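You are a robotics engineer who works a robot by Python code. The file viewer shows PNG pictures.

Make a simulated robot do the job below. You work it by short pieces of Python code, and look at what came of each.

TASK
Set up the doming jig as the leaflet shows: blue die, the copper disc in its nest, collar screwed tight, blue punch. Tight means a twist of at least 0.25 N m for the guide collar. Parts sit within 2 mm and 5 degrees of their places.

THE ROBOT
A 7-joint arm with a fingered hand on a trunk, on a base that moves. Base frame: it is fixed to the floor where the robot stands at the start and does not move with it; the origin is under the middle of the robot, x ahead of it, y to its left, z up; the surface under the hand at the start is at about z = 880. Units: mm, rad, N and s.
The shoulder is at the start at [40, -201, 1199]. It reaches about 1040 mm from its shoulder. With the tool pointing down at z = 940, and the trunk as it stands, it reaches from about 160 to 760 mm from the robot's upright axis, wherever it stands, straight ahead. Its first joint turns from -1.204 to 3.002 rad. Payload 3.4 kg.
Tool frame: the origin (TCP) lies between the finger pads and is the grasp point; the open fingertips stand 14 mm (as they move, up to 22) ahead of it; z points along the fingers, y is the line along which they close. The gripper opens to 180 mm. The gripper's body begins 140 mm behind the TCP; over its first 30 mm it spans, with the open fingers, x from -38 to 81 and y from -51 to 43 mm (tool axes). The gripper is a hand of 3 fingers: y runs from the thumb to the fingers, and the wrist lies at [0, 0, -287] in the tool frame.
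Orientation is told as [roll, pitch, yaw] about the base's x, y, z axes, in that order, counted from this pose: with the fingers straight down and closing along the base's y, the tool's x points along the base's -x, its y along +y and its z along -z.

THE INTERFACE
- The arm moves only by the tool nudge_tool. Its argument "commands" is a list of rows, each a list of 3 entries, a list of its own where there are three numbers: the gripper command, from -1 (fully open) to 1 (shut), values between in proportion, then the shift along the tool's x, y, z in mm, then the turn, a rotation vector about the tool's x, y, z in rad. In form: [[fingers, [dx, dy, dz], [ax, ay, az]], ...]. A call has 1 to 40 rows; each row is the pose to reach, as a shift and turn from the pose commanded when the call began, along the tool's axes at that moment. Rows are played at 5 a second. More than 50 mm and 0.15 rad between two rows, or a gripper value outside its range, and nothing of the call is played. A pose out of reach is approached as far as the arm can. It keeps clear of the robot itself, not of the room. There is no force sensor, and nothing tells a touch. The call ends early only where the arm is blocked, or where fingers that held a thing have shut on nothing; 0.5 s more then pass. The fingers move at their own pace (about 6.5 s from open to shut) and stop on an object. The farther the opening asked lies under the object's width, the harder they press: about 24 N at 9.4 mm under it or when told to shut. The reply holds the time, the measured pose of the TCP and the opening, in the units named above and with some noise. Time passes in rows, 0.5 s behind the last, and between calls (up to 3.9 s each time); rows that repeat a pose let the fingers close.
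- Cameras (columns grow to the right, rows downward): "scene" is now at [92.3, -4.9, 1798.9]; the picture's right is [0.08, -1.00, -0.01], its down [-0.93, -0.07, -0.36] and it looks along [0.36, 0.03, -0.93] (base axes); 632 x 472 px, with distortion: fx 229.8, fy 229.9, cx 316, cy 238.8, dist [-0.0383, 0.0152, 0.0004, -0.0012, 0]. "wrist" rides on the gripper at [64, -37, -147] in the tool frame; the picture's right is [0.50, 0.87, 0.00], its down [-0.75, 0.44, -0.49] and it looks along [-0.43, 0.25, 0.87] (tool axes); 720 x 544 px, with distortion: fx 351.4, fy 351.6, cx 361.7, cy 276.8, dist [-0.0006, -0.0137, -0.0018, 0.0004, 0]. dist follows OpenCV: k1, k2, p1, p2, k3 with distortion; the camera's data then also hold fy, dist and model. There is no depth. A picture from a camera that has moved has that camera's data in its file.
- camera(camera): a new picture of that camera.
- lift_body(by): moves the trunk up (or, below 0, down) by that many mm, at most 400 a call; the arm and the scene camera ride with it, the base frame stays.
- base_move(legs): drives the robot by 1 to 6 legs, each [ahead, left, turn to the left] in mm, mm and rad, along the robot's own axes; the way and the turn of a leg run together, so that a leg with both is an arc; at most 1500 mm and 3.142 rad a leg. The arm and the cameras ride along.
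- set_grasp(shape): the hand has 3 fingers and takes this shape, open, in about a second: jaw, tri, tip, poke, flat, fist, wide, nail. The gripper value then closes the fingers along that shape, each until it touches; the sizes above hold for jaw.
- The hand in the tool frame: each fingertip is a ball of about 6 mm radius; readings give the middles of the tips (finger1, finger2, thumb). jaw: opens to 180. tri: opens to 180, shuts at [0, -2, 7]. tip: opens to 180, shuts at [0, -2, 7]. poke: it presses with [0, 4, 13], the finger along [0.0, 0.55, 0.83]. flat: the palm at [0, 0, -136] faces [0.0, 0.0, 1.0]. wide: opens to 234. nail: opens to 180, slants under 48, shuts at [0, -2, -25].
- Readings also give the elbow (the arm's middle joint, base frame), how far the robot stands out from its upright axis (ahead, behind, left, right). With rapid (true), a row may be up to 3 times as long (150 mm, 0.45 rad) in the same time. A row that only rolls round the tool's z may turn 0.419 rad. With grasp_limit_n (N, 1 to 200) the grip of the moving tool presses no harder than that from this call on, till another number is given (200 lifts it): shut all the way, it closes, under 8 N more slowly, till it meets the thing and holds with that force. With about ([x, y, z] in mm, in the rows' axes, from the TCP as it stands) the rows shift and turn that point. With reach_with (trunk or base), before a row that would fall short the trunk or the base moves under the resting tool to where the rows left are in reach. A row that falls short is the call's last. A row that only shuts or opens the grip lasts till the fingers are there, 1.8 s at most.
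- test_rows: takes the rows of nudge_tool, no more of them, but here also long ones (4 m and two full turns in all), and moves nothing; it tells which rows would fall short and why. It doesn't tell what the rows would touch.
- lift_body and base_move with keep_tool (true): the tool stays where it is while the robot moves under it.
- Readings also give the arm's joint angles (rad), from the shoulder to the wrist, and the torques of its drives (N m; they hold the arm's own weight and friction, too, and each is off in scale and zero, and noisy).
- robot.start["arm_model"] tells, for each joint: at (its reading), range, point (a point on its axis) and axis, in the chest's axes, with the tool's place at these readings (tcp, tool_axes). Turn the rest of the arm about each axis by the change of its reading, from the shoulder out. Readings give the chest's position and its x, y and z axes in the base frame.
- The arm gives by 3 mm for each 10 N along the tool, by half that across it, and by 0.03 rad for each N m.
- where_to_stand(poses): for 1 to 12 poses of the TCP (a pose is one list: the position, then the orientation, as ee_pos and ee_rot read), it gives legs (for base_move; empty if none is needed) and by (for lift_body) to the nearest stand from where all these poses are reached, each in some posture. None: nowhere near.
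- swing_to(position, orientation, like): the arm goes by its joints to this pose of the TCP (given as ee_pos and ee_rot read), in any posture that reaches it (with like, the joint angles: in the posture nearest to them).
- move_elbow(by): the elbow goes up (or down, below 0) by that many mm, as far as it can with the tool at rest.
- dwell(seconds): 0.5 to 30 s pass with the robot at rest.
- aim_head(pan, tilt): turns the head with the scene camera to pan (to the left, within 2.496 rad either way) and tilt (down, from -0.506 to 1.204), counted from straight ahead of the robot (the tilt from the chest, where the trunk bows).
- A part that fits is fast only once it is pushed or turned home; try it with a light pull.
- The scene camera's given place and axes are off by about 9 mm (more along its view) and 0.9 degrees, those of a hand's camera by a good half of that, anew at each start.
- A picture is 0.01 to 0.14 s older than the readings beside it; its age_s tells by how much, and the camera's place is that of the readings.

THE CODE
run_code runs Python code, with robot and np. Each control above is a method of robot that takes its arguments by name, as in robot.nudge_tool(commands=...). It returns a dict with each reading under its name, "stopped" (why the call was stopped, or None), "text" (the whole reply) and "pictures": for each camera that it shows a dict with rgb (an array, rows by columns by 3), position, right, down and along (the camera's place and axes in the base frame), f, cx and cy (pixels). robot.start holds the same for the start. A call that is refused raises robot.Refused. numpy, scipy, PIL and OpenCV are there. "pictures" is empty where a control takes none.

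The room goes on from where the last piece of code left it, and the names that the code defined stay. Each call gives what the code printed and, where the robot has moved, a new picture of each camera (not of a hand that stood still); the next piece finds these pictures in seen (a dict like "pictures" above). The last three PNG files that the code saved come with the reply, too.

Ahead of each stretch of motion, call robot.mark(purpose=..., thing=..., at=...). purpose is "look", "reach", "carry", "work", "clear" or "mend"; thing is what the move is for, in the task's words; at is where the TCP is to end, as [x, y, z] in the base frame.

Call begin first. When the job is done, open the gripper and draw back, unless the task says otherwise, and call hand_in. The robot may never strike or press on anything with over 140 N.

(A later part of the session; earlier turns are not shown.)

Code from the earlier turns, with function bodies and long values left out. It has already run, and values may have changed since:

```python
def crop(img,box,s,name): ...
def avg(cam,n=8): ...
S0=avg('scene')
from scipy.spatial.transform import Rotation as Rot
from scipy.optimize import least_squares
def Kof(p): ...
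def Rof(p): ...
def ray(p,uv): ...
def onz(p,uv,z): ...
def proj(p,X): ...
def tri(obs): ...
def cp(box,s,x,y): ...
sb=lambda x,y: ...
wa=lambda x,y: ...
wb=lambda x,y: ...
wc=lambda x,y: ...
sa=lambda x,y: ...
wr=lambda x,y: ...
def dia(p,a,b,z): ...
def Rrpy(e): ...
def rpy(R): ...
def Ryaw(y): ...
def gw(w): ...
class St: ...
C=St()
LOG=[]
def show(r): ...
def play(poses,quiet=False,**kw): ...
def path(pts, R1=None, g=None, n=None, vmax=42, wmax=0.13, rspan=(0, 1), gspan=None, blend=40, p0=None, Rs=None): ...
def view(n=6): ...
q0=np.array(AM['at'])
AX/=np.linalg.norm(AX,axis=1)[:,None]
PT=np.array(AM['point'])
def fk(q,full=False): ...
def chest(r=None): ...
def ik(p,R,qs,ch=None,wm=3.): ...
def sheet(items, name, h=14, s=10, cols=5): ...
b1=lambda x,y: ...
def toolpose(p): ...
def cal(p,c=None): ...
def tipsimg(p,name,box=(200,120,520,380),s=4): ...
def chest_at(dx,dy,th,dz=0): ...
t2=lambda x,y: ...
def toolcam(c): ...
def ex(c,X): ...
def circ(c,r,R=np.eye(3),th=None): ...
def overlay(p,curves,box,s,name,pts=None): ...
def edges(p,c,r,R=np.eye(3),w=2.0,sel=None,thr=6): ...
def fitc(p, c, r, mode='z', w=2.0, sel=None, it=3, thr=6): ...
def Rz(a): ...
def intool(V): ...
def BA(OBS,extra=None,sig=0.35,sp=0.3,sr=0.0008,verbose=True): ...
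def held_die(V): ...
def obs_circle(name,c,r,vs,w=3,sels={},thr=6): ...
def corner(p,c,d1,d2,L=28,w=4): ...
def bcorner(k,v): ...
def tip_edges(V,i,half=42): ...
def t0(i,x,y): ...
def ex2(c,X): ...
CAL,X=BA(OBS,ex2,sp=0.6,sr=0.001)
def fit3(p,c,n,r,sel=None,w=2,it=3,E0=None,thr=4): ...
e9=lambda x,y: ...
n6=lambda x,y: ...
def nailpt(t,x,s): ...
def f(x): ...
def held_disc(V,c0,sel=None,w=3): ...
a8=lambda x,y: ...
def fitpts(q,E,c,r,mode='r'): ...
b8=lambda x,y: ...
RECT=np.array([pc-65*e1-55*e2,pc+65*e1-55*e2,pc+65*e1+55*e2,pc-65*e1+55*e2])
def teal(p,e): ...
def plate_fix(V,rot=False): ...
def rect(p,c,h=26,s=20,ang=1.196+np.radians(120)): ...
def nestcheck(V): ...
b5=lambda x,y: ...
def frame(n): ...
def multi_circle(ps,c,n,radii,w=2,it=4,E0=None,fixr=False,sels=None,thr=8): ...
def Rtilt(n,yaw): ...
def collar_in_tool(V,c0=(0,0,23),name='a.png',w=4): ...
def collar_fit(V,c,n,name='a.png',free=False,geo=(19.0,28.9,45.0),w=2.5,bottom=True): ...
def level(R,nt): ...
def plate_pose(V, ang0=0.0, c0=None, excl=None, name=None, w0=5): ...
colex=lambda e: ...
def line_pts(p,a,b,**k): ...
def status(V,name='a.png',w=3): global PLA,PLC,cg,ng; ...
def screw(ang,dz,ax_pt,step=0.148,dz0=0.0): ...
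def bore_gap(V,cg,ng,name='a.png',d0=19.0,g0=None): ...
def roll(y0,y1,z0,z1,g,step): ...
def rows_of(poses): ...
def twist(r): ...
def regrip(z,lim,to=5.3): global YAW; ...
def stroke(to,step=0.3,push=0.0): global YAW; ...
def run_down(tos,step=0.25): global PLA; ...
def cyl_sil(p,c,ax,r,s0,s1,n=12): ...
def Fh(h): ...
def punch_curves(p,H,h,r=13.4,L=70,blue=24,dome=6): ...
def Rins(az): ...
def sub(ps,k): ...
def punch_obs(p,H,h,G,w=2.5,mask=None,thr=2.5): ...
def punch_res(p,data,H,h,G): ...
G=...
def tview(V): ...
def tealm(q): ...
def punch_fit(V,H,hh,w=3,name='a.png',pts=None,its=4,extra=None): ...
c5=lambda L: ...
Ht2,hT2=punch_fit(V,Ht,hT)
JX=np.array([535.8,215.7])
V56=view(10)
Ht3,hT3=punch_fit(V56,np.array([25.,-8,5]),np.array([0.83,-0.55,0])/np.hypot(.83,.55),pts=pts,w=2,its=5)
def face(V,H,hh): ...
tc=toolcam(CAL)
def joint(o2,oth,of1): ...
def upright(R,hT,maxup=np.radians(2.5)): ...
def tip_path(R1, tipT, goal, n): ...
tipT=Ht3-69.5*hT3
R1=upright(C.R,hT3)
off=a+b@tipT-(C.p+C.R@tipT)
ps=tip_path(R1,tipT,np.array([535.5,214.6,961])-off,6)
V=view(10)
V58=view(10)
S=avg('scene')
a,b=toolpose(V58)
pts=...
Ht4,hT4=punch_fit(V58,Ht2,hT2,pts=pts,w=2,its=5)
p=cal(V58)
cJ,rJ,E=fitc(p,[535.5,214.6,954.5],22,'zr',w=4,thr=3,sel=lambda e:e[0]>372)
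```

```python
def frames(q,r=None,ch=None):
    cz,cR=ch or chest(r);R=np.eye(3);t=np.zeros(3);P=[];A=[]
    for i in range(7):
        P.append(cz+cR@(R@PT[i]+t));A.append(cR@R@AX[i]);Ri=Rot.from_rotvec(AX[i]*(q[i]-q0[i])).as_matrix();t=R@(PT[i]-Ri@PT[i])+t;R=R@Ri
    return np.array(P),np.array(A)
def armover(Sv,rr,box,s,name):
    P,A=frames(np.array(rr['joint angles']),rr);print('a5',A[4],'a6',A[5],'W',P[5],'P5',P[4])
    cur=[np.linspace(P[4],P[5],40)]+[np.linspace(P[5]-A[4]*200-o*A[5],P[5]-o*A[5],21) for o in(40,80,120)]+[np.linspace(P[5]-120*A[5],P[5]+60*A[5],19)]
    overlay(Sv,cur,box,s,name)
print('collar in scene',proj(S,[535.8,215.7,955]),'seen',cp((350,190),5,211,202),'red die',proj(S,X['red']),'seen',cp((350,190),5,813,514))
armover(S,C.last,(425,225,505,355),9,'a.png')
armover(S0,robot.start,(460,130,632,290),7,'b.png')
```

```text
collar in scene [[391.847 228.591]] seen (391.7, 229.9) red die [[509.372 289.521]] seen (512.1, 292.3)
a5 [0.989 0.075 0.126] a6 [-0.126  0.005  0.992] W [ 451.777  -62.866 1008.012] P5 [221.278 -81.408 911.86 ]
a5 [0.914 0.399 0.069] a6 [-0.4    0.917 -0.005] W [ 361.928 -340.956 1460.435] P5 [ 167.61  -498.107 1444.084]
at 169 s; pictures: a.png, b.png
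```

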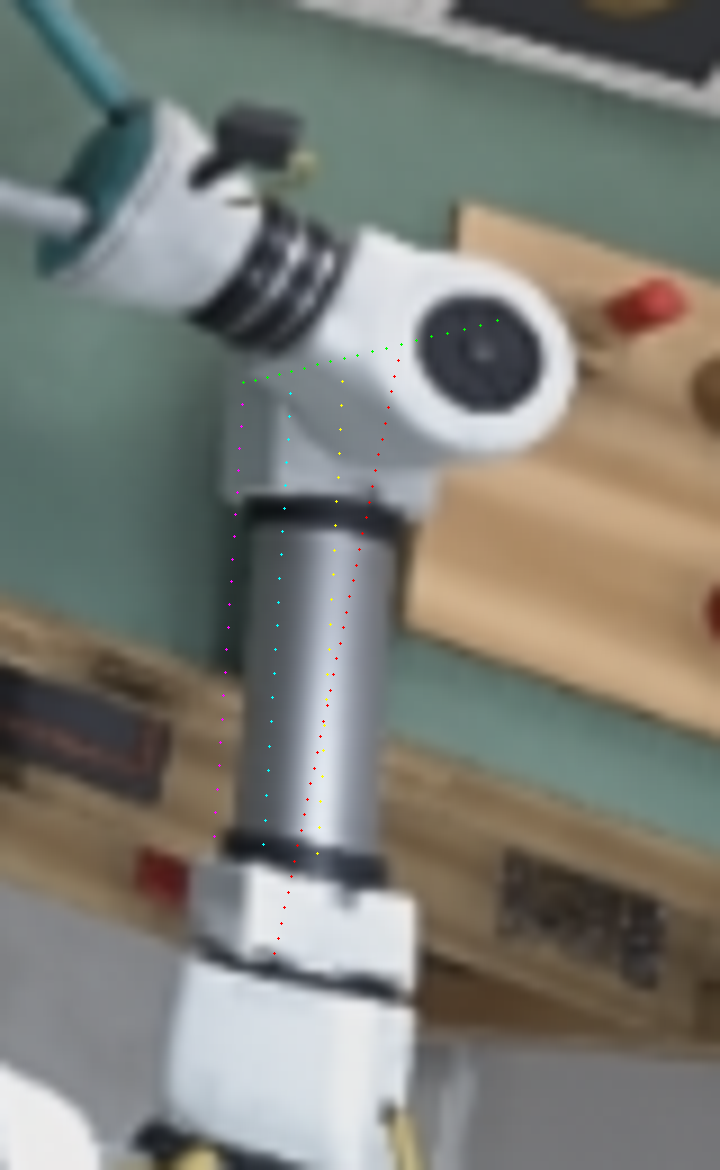

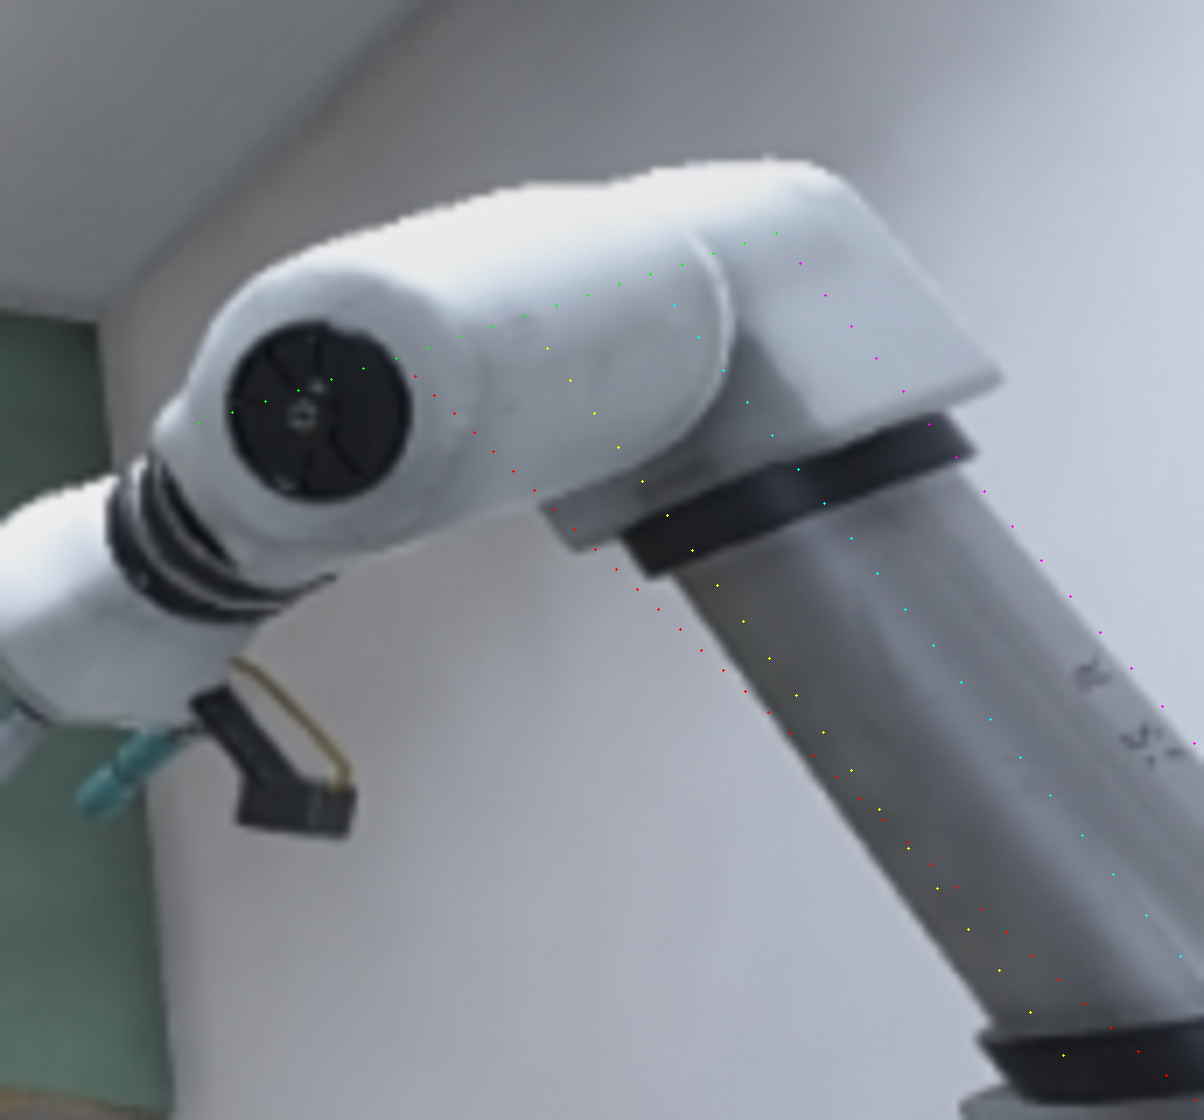

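```python
C.p=np.array([529.7,209.6,1014.0]);C.R=Rot.from_matrix([b,Rrpy(C.last['ee_rot'])]).mean().as_matrix()
def Rpose(hT,pitch,az=75):
    # tool z at this azimuth, pitched down; the punch's direction lies in the upright plane through tool z
    zz=np.array([np.cos(np.radians(az))*np.cos(pitch),np.sin(np.radians(az))*np.cos(pitch),-np.sin(pitch)]);up=np.array([0,0,1.])-zz*zz[2];up/=np.linalg.norm(up)
    m=np.r_[hT[:2],0];m/=np.linalg.norm(m);return np.c_[m,np.cross([0,0,1],m),[0,0,1]].dot(np.c_[up,np.cross(zz,up),zz].T).T
def clearance(r):
    P,A=frames(np.array(r['joint angles']),r);W=P[5];c=np.cross(A[4],A[5]);blk=min((W-s_*A[5]+u_*A[4]+v_*c)[2] for s_ in(18,122) for u_ in(-50,40) for v_ in(-42,42))
    tb=P[4]+A[4]*(335-P[4][0])/A[4][0];print('forearm clearance: block',round(blk-880),'tube',round(tb[2]-42-880))
clearance(C.last)
tipT=Ht4-69.5*hT4;R1=Rpose(hT4,np.radians(4.5))
ps=tip_path(R1,tipT,np.array([536,215.2,972]),7)
print([round((p_+R_@[0,0,-287])[2]) for p_,R_,_ in ps],R1@hT4)
robot.mark(purpose='mend',thing='blue punch',at=list(map(float,ps[-1][0])))
r=play(ps,grasp_limit_n=12);clearance(r);V=view(10);a,b=toolpose(V);print(a,a-C.p,Rot.from_matrix(b@C.R.T).as_rotvec())
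Ht5,hT5=punch_fit(V,Ht4,hT4,w=5,its=5);print('axis in base',b@hT5,'tip',a+b@(Ht5-69.5*hT5))
```

```text
forearm clearance: block 0 tube 4
[1007, 1013, 1020, 1026, 1032, 1035, 1036] [0.016 0.058 0.998]
t 171.3 pos [524.2, 214.7, 1013.7] rot [-1.478, 0.563, 2.926] w 27.9 stopped None
  tips [[25.7, 11.8, 9.3], [-5.9, -4.1, 0.9], [0.1, -10.9, 2.8]]
  q [-0.251, 0.887, 0.318, 1.815, -0.773, 1.126, -2.012] tau [7.48, 17.24, 9.34, 6.34, 1.54, -0.28, -0.1]
  elbow [96.7, -106.6, 963.0] chest [28.9, 386.9, 1199.0] out [520.0, 261.0, 262.0, 605.0]
  cmd [ 524.952  213.86  1013.942] [-1.478  0.563  2.929]
forearm clearance: block 30 tube 42
view 60
[ 524.587  213.867 1013.233] [-0.365  0.007 -0.71 ] [ 0.    -0.001  0.   ]
punch head [ 24.066 -17.508   6.154] dir [ 0.544 -0.837 -0.059] tip [-11.66   37.477  10.031] med 0.12 183
axis in base [0.015 0.015 1.   ] tip [536.231 217.974 970.86 ]
at 171 s; pictures: scene, wrist, a.png
```

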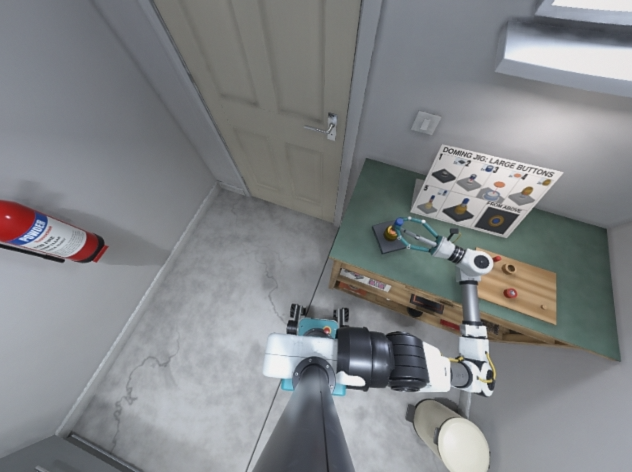

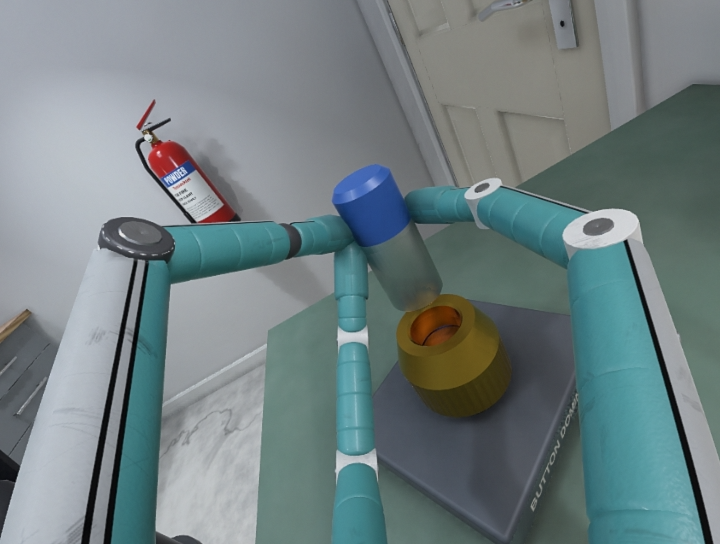

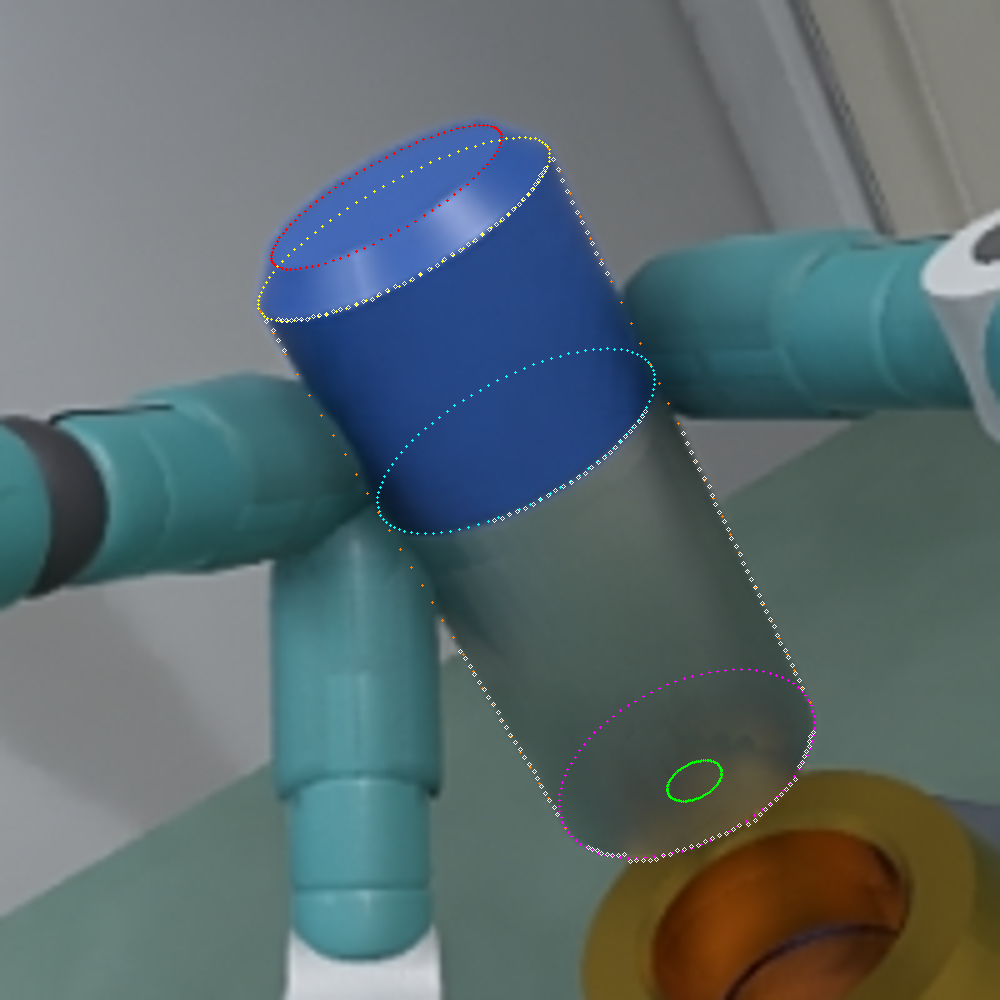

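```python
print(C.p,C.R,C.g)
print(C.last['text'])
from PIL import Image
Image.fromarray(np.clip(V['rgb'],0,255).astype(np.uint8)).resize((1440,1088),Image.BICUBIC).save('a.png')
```

```text
[ 524.952  213.86  1013.942] [[ 0.827  0.5    0.258]
 [-0.178 -0.203  0.963]
 [ 0.534 -0.842 -0.078]] 1.0
time: 171.3
ee_pos: [524.2, 214.7, 1013.7]
ee_rot: [-1.478, 0.563, 2.926]
width: 27.9
shape: jaw
fingertips: [[25.7, 11.8, 9.3], [-5.9, -4.1, 0.9], [0.1, -10.9, 2.8]]
joint angles: [-0.251, 0.887, 0.318, 1.815, -0.773, 1.126, -2.012]
joint torques: [7.48, 17.24, 9.34, 6.34, 1.54, -0.28, -0.1]
elbow: [96.7, -106.6, 963.0]
joints allow a turn about the tool's z of: [5.76, -1.222]
trunk travel left (down, up): [-306.0, 237.0]
robot x, y, heading: [6.8, 390.7, 0.2]
stands out: [520.0, 261.0, 262.0, 605.0]
chest position: [28.9, 386.9, 1199.0]
chest axes: [[0.9783, 0.1955, -0.0689], [-0.1956, 0.9807, 0.0059], [0.0687, 0.0077, 0.9976]]
head pan, tilt: [0.08, 1.201]
at 171 s; pictures: a.png
```

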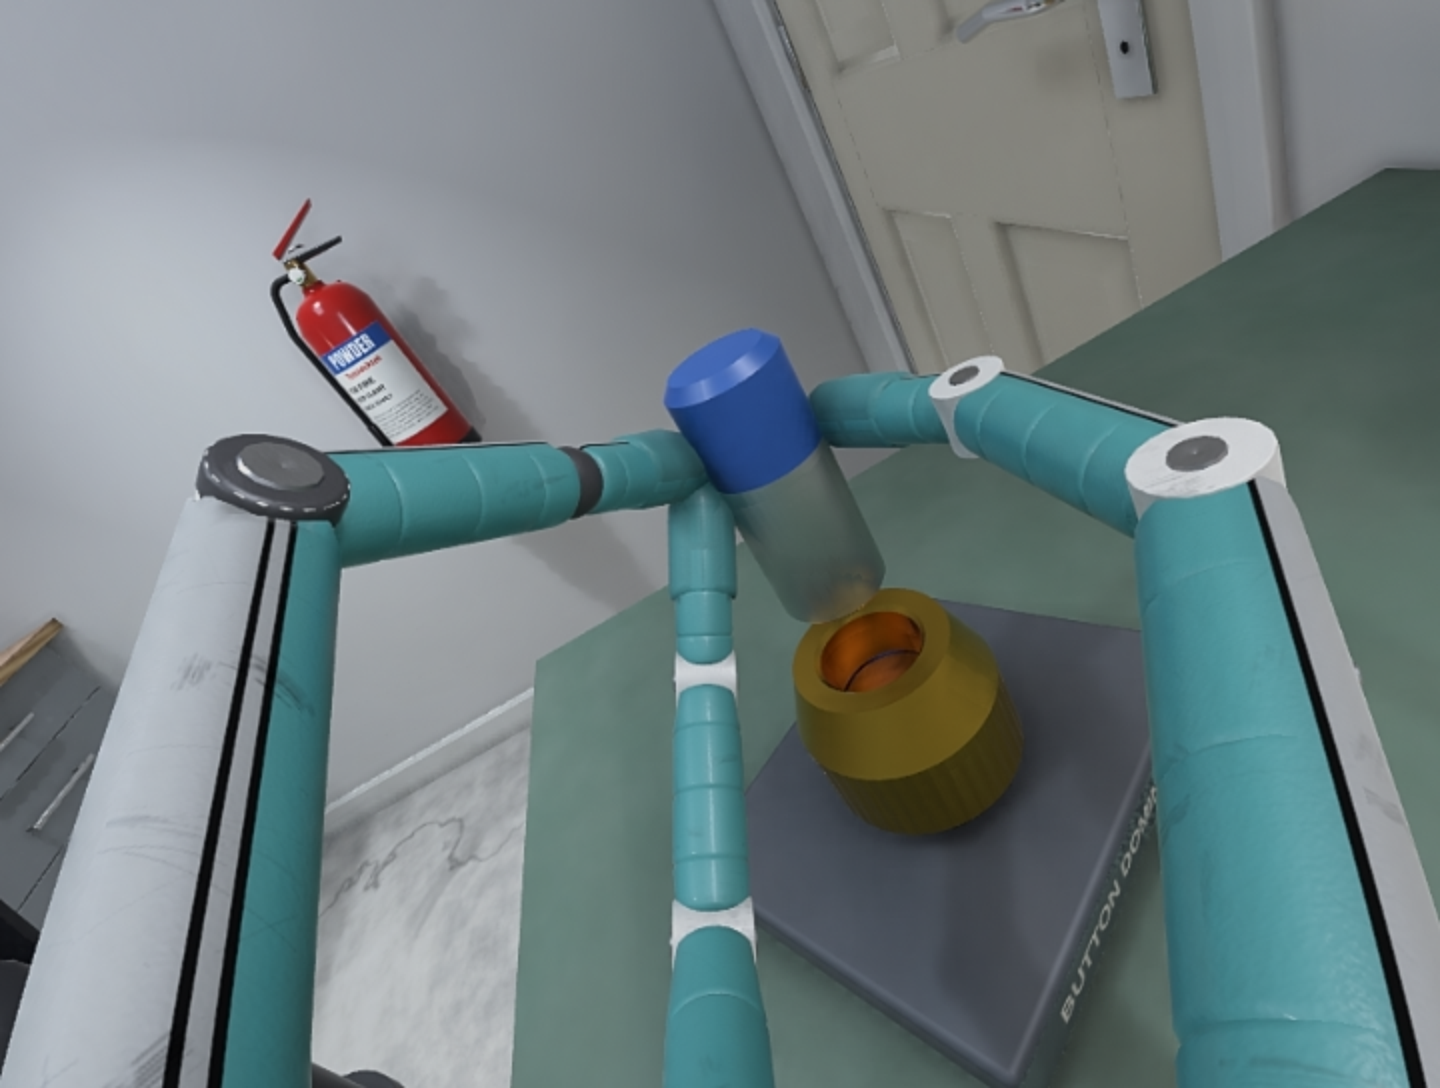

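```python
print(G)
pc=cal(V)
a,b=toolpose(V)
Hb=a+b@Ht5; hb=b@hT5
print(Hb,hb,Hb-70*hb)
overlay(pc,[circ([535.8,215.7,955],22),circ([535.8,215.7,955],15.3),circ([535.8,215.7,937],28.8),circ([535.8,215.7,935.5],14.1)]+punch_curves(pc,Hb,hb,r=G[0],L=G[3]+3,dome=3)[3:],(360,240,540,430),6,'a.png')
crop(V['rgb'],(360,240,540,430),6,'b.png')
```

```text
[13.945  3.    25.074 65.687]
[ 537.302  219.049 1040.344] [0.015 0.015 1.   ] [536.223 217.966 970.36 ]
at 171 s; pictures: a.png, b.png
```

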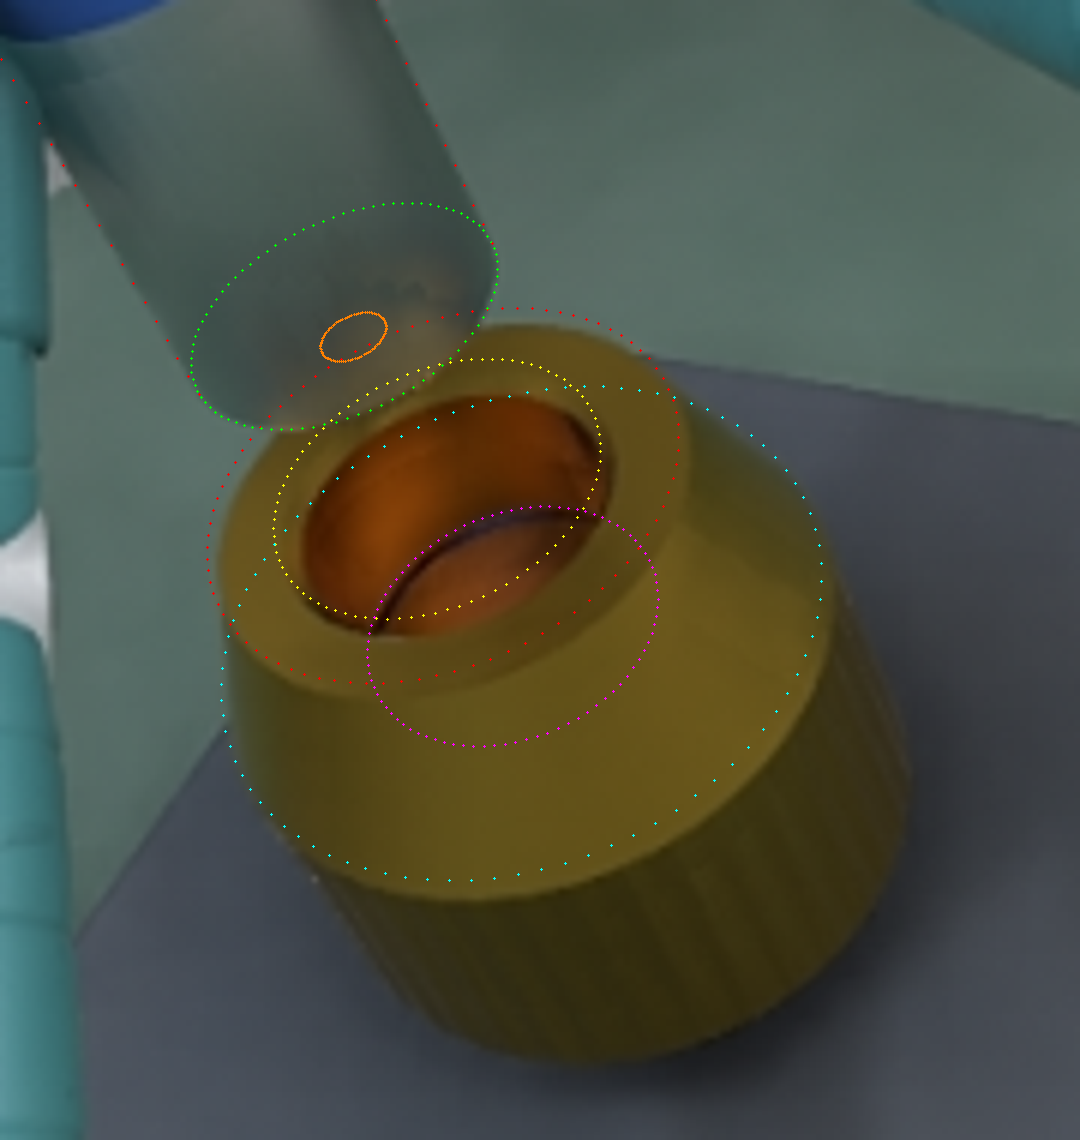

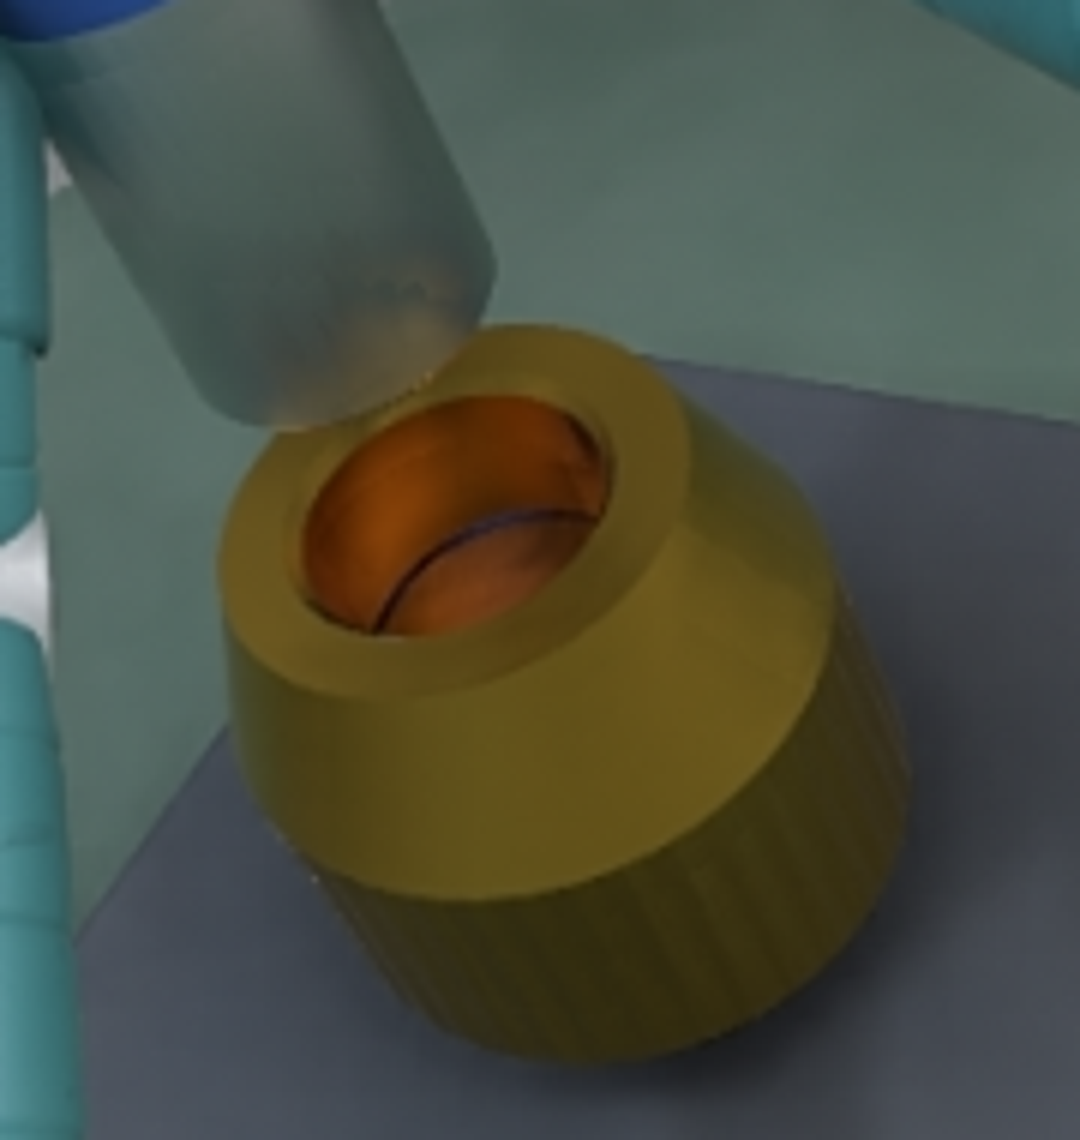

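```python
def notpunch(e):
    x,y=(e[0]-360)*6,(e[1]-240)*6
    return not (265<x<490 and y<445)
c1,r1,E1=fitc(pc,[535.8,213.5,955],22,'z',w=3,thr=3,sel=notpunch)
c2,r2,E2=fitc(pc,c1,22,'r',w=1.5,thr=3,sel=notpunch)
c3,r3,E3=fitc(pc,np.r_[c2[:2],c2[2]-18],28.8,'r',w=2,thr=3,sel=lambda e:(e[1]-240)*6>620 and (e[0]-360)*6>300)
# bore's upper edge (far side) and chamfer edge (near side)
far=lambda e:((e[0]-360)*6-460)*0.45+((e[1]-240)*6-515)*0.89<-20
near=lambda e:((e[0]-360)*6-460)*0.45+((e[1]-240)*6-515)*0.89>20
c4,r4,E4=fitc(pc,np.r_[c2[:2],c2[2]-1.3],14.1,'z',w=2,thr=4,sel=far)
c5,r5,E5=fitc(pc,c2,15.3,'z',w=2,thr=4,sel=near)
overlay(pc,[circ(c2,22),circ(c3,28.8),circ(c4,r4),circ(c5,r5)],(360,240,540,430),6,'a.png',pts=np.vstack([E2,E3,E4,E5]))
print(pc['position'])
S=avg('scene');print(proj(S,np.array([[535.8,215.7,955.]])))
uv=proj(S,np.array([[535.8,215.7,985.]]))[0].astype(int)
overlay(S,[circ(c2,22),circ(Hb,13.6)],(uv[0]-45,uv[1]-45,uv[0]+45,uv[1]+45),10,'b.png')
```

```text
circle [535.636 213.177 955.   ] 21.73 n 91 med 0.058
circle [535.844 214.896 953.436] 22 n 91 med 0.059
circle [535.772 214.251 935.918] 28.8 n 39 med 0.041
circle [535.767 214.719 952.136] 14.18 n 58 med 0.072
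circle [535.936 215.022 953.436] 15.64 n 45 med 0.065
[ 518.343   72.47  1083.291]
[[391.789 228.478]]
at 171 s; pictures: a.png, b.png
```

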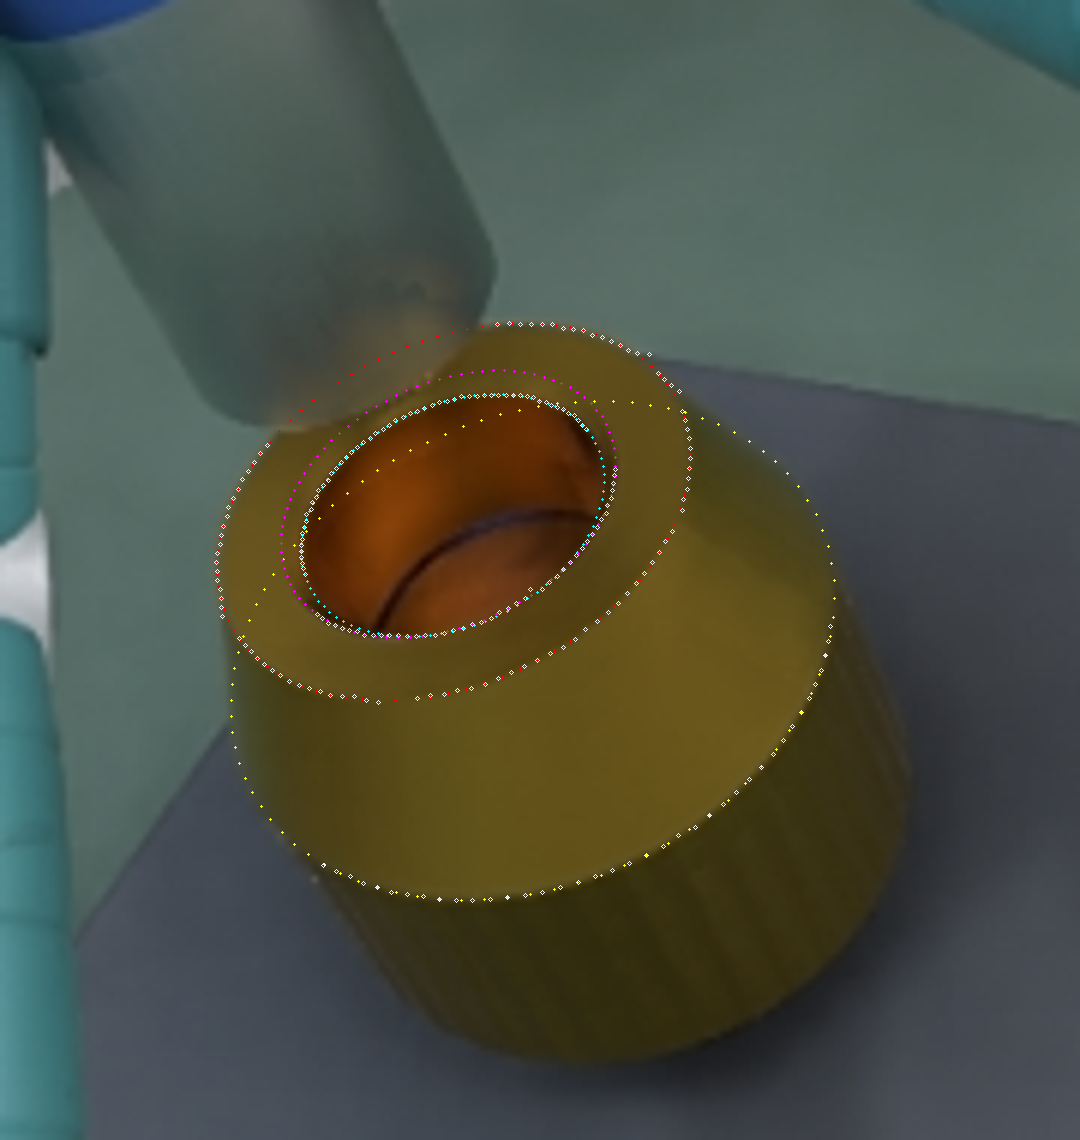

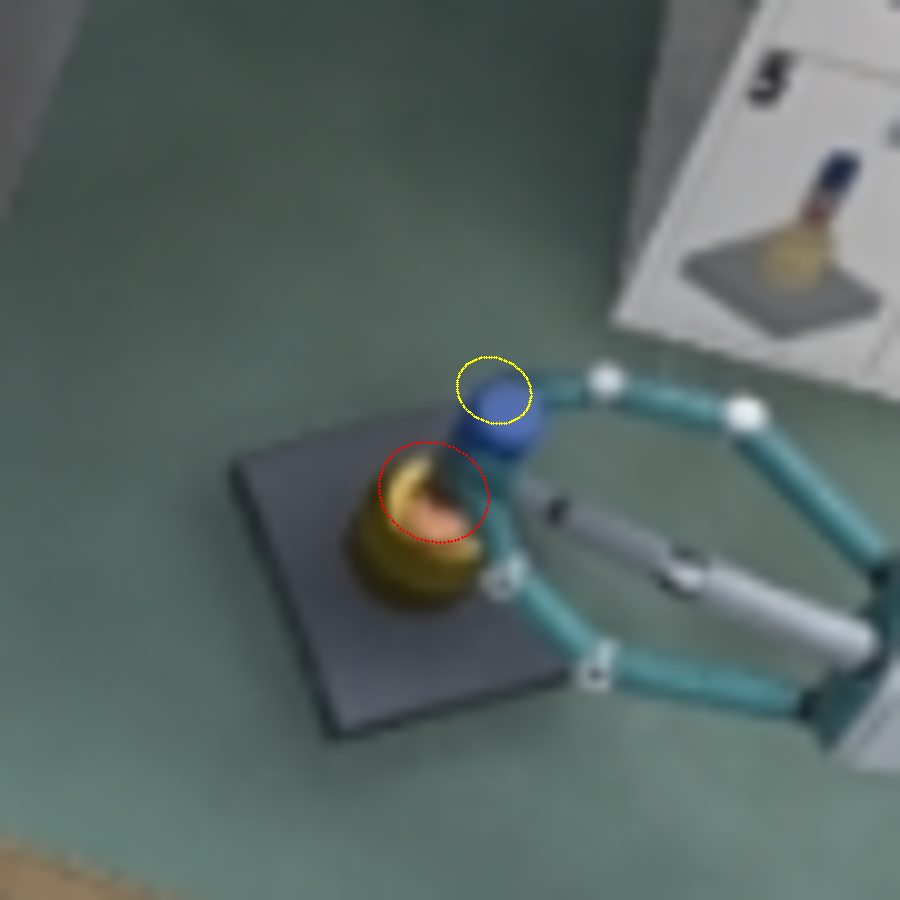

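```python
camT=toolcam(CAL)['position']
sc=0.987
HtS=camT+(Ht5-camT)*sc; rimT=HtS-G[3]*sc*hT5
rimB=a+b@rimT; print(rimB)
d=np.array([535.85,214.8,953.4+3])-rimB; print(d)
R1=Rpose(hT5,np.radians(5.3)); print(R1@hT5, C.R@hT5, b@hT5)
P=tip_path(R1,rimT,C.p+C.R@rimT+d,7)
print(P[-1][0],(P[-1][0]+R1@[0,0,-287]),C.p+C.R@[0,0,-287])
robot.mark(purpose='carry',thing='blue punch',at=[525,215,977])
r=play(P,grasp_limit_n=12)
clearance(r)
V=view(6)
crop(V['rgb'],(320,150,520,400),5,'b.png')
```

```text
[536.056 216.141 976.085]
[ -0.206  -1.341 -19.685]
[0.009 0.032 0.999] [0.016 0.016 1.   ] [0.015 0.015 1.   ]
[524.477 213.117 994.205] [ 450.513  -62.918 1020.715] [ 450.9    -62.506 1036.46 ]
t 173.1 pos [524.1, 215.6, 994.4] rot [-1.464, 0.572, 2.937] w 28.0 stopped None
  tips [[25.8, 12.1, 8.9], [-4.9, -2.9, 0.5], [0.4, -11.1, 2.9]]
  q [-0.253, 0.871, 0.3, 1.796, -0.794, 1.134, -2.047] tau [7.03, 15.85, 9.38, 6.94, 1.4, -0.3, -0.07]
  elbow [97.4, -102.8, 962.1] chest [29.0, 386.8, 1199.0] out [520.0, 261.0, 261.0, 603.0]
  cmd [524.477 213.117 994.205] [-1.461  0.573  2.94 ]
forearm clearance: block 16 tube 31
view 61
at 173 s; pictures: scene, wrist, b.png
```

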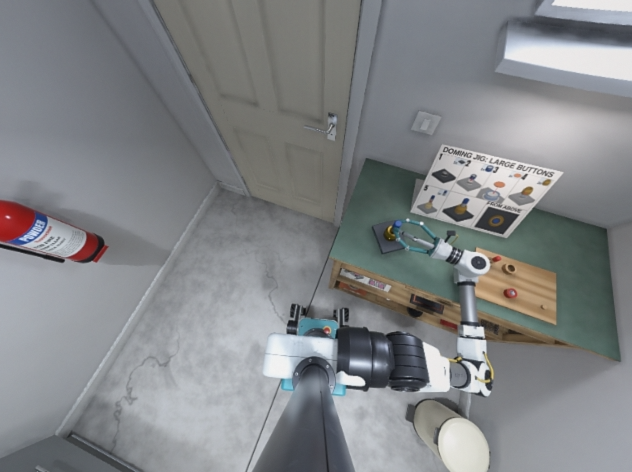

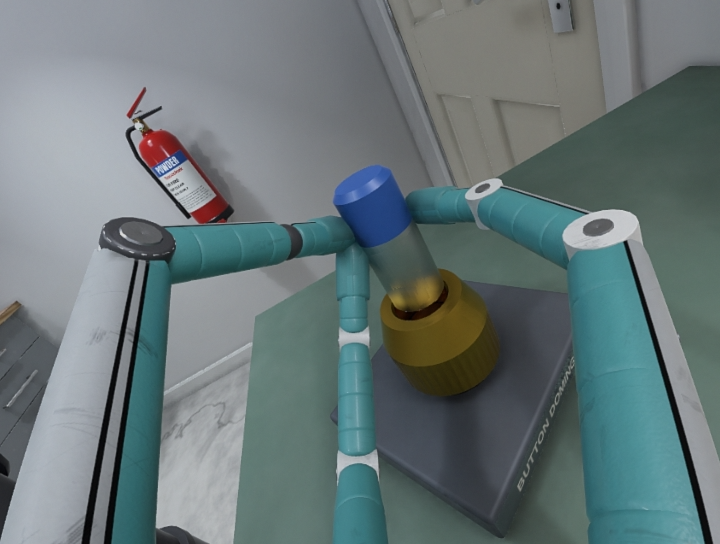

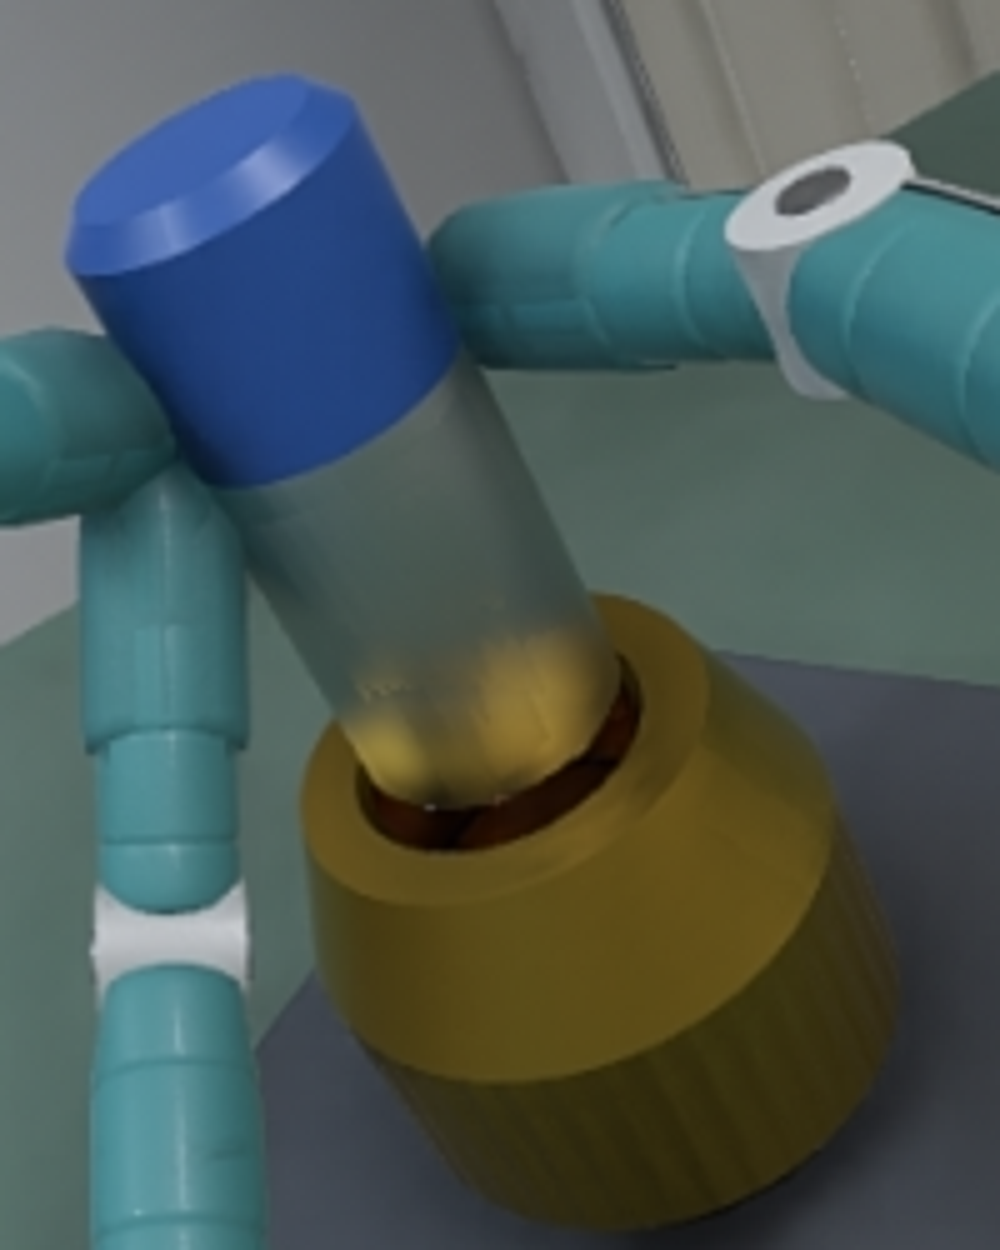

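```python
pc=cal(V);a,b=toolpose(V);print(a,rpy(b))
Ht6,hT6=punch_fit(V,Ht5,hT5,w=2,name='c.png')
HtS=camT+(Ht6-camT)*sc; rimT=HtS-G[3]*sc*hT6
print('rim',a+b@rimT,'dir',b@hT6,'pinch',a+b@(HtS-26*hT6))
def notpunch(e):
    x,y=(e[0]-320)*5,(e[1]-150)*5
    return not (320<x<610 and y<740)
c2,r2,E2=fitc(pc,[535.8,214.9,953.5],22,'r',w=3,thr=3,sel=notpunch)
c3,r3,E3=fitc(pc,np.r_[c2[:2],c2[2]-18],28.8,'r',w=2,thr=3,sel=lambda e:(e[1]-150)*5>840 and (e[0]-320)*5>380)
overlay(pc,[circ(c2,22),circ(c3,28.8),circ(c2-[0,0,1.4],14.18),circ(a+b@rimT,G[0]*sc,Fh(b@hT6))],(360,240,540,430),6,'a.png',pts=np.vstack([E2,E3]))
ps=np.array([toolpose(robot.camera(camera='wrist')['pictures']['wrist'])[0] for _ in range(5)]);print(ps)
```

```text
[524.586 213.534 996.169] [-1.46   0.572  2.939]
punch head [ 24.065 -16.974   5.822] dir [ 0.54  -0.839 -0.065] tip [-11.41   38.145  10.084] med 0.1 182
rim [536.815 215.033 958.632] dir [0.004 0.028 1.   ] pinch [536.974 216.121 997.449]
circle [535.835 214.815 955.45 ] 22 n 80 med 0.058
circle [535.743 214.073 938.058] 28.8 n 39 med 0.052
[[524.586 213.534 996.169]
 [524.586 213.534 996.169]
 [524.586 213.534 996.169]
 [524.586 213.534 996.169]
 [524.586 213.534 996.169]]
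at 173 s; pictures: c.png, a.png
```

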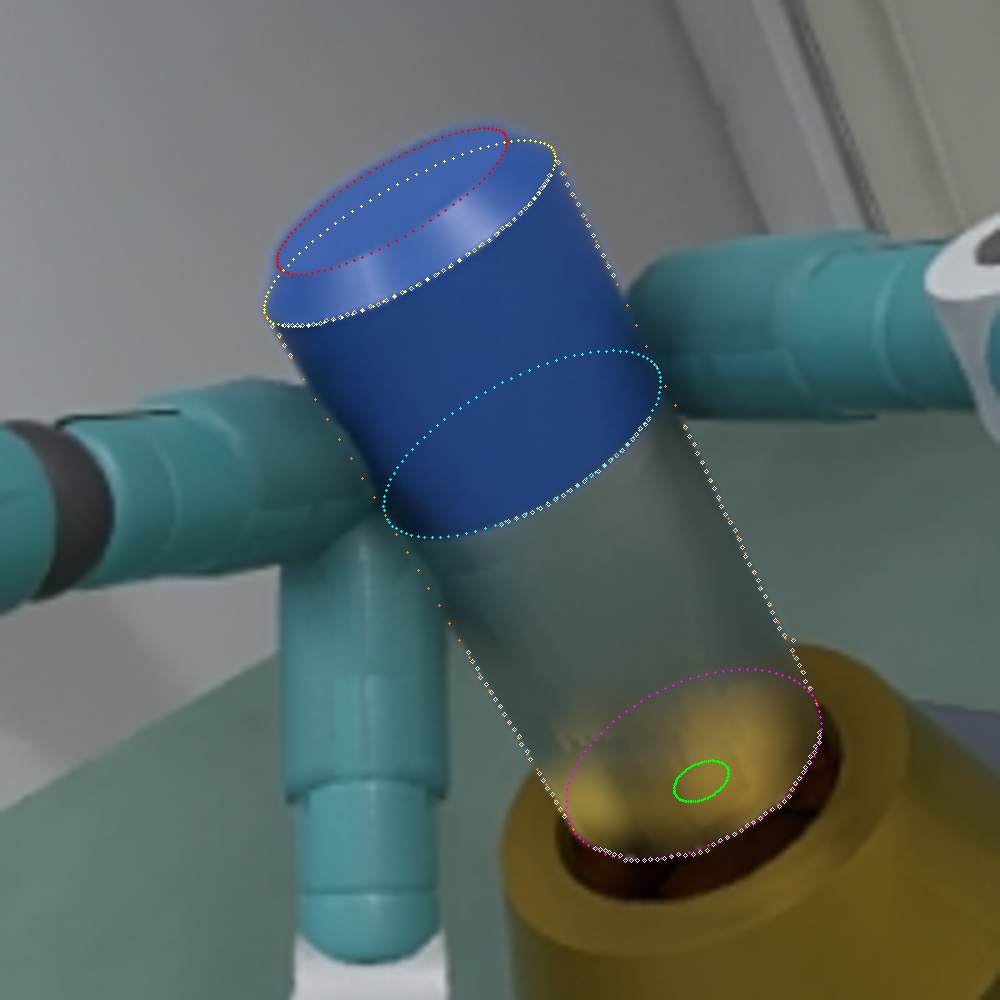

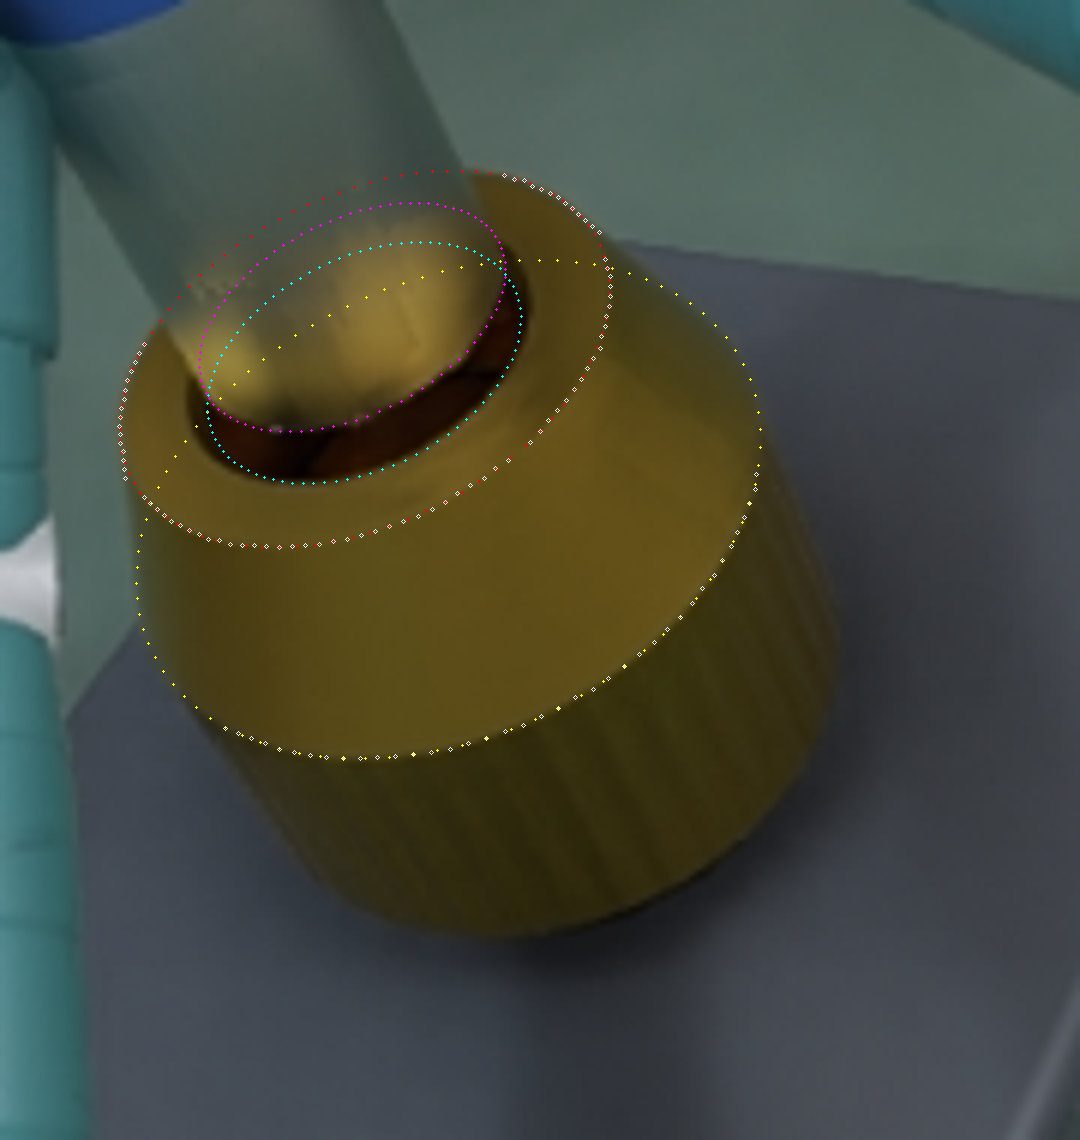

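```python
q=tview(V)
def onplane(uv,n,d0=0):
    o,d=ray(q,np.array(uv,float));return o+d*((d0-o@n)/(d@n))
ex=np.array([1.,0,0])
print('thumb distal joint',onplane((293,241),ex),'mid joint',onplane((137,240),ex,10))
n1=np.array([0.5,-0.866,0]); u1=np.array([0.866,0.5,0])
for uv,d0 in[((484,188),7),((598,229),10)]:
    x=onplane(uv,n1,d0);print('f1',x@u1,x[2])
print('f1 tip',V['tips'][0]@u1,V['tips'][0][2])
pinT=HtS-26*hT6
off=(C.p+C.R@pinT)-(a+b@pinT)   # cmd minus picture frame
ax=c2+off; print('collar top in cmd frame',ax)
pin0=C.p+C.R@pinT
steps=[(0.8,0.6,5.4,0.75),(2.5,1,5.6,0.8),(5,1,5.95,0.9),(8,1,6.45,0.8),(11,1,7.05,0.6),(14,1,7.65,0.35),(16.5,1,8.15,0.15),(18.3,1,8.5,0.05),(19.5,1,8.75,0)]
P=[]
for dz,sx,pt,ky in steps:
    R=Rpose(hT5,np.radians(pt));pp=np.array([pin0[0]+(ax[0]-pin0[0])*sx,ax[1]+(pin0[1]-ax[1])*ky,pin0[2]-dz])
    p=pp-R@pinT;P.append((p,R,1.0));print(p,'wrist z',round((p+R@[0,0,-287])[2],1),'rigid rim',p+R@rimT-ax)
```

```text
thumb distal joint [  0.    -30.011 -25.263] mid joint [ 10.    -59.251 -77.723]
f1 52.83640578643875 -19.950043047859495
f1 61.09260121569314 -75.58157723316187
f1 tip 28.3928 8.9
collar top in cmd frame [535.722 214.409 953.5  ]
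[523.793 212.789 993.415] wrist z 1020.4 rigid rim [ 0.322 -0.162  2.383]
[523.336 212.85  991.735] wrist z 1019.7 rigid rim [-0.168 -0.228  0.687]
[523.334 212.973 989.27 ] wrist z 1019.0 rigid rim [-0.23  -0.326 -1.804]
[523.331 212.832 986.32 ] wrist z 1018.6 rigid rim [-0.317 -0.784 -4.789]
[523.328 212.559 983.38 ] wrist z 1018.6 rigid rim [-0.422 -1.437 -7.768]
[523.325 212.222 980.44 ] wrist z 1018.6 rigid rim [ -0.528  -2.156 -10.742]
[523.323 211.952 977.991] wrist z 1018.7 rigid rim [ -0.615  -2.744 -13.217]
[523.321 211.815 976.226] wrist z 1018.6 rigid rim [ -0.676  -3.103 -14.998]
[523.32  211.746 975.051] wrist z 1018.7 rigid rim [ -0.72   -3.331 -16.184]
at 173 s; pictures: none, as the robot has not moved
```

```python
robot.mark(purpose='carry',thing='blue punch',at=[523,212,975])
r=play(P,grasp_limit_n=12)
clearance(r)
V=view(6)
crop(V['rgb'],(310,150,510,400),5,'b.png')
```

```text
t 175.4 pos [523.6, 212.8, 976.4] rot [-1.394, 0.571, 2.973] w 28.2 stopped None
  tips [[25.8, 12.1, 8.9], [-4.9, -2.9, 0.5], [0.0, -11.5, 2.8]]
  q [-0.271, 0.888, 0.298, 1.789, -0.829, 1.133, -2.049] tau [4.68, 16.45, 8.47, 5.67, 0.45, -0.14, 0.01]
  elbow [97.3, -107.4, 966.5] chest [28.5, 387.0, 1199.1] out [518.0, 261.0, 262.0, 607.0]
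  cmd [523.32  211.746 975.051] [-1.389  0.569  2.978]
forearm clearance: block 13 tube 31
view 62
at 175 s; pictures: scene, wrist, b.png
```

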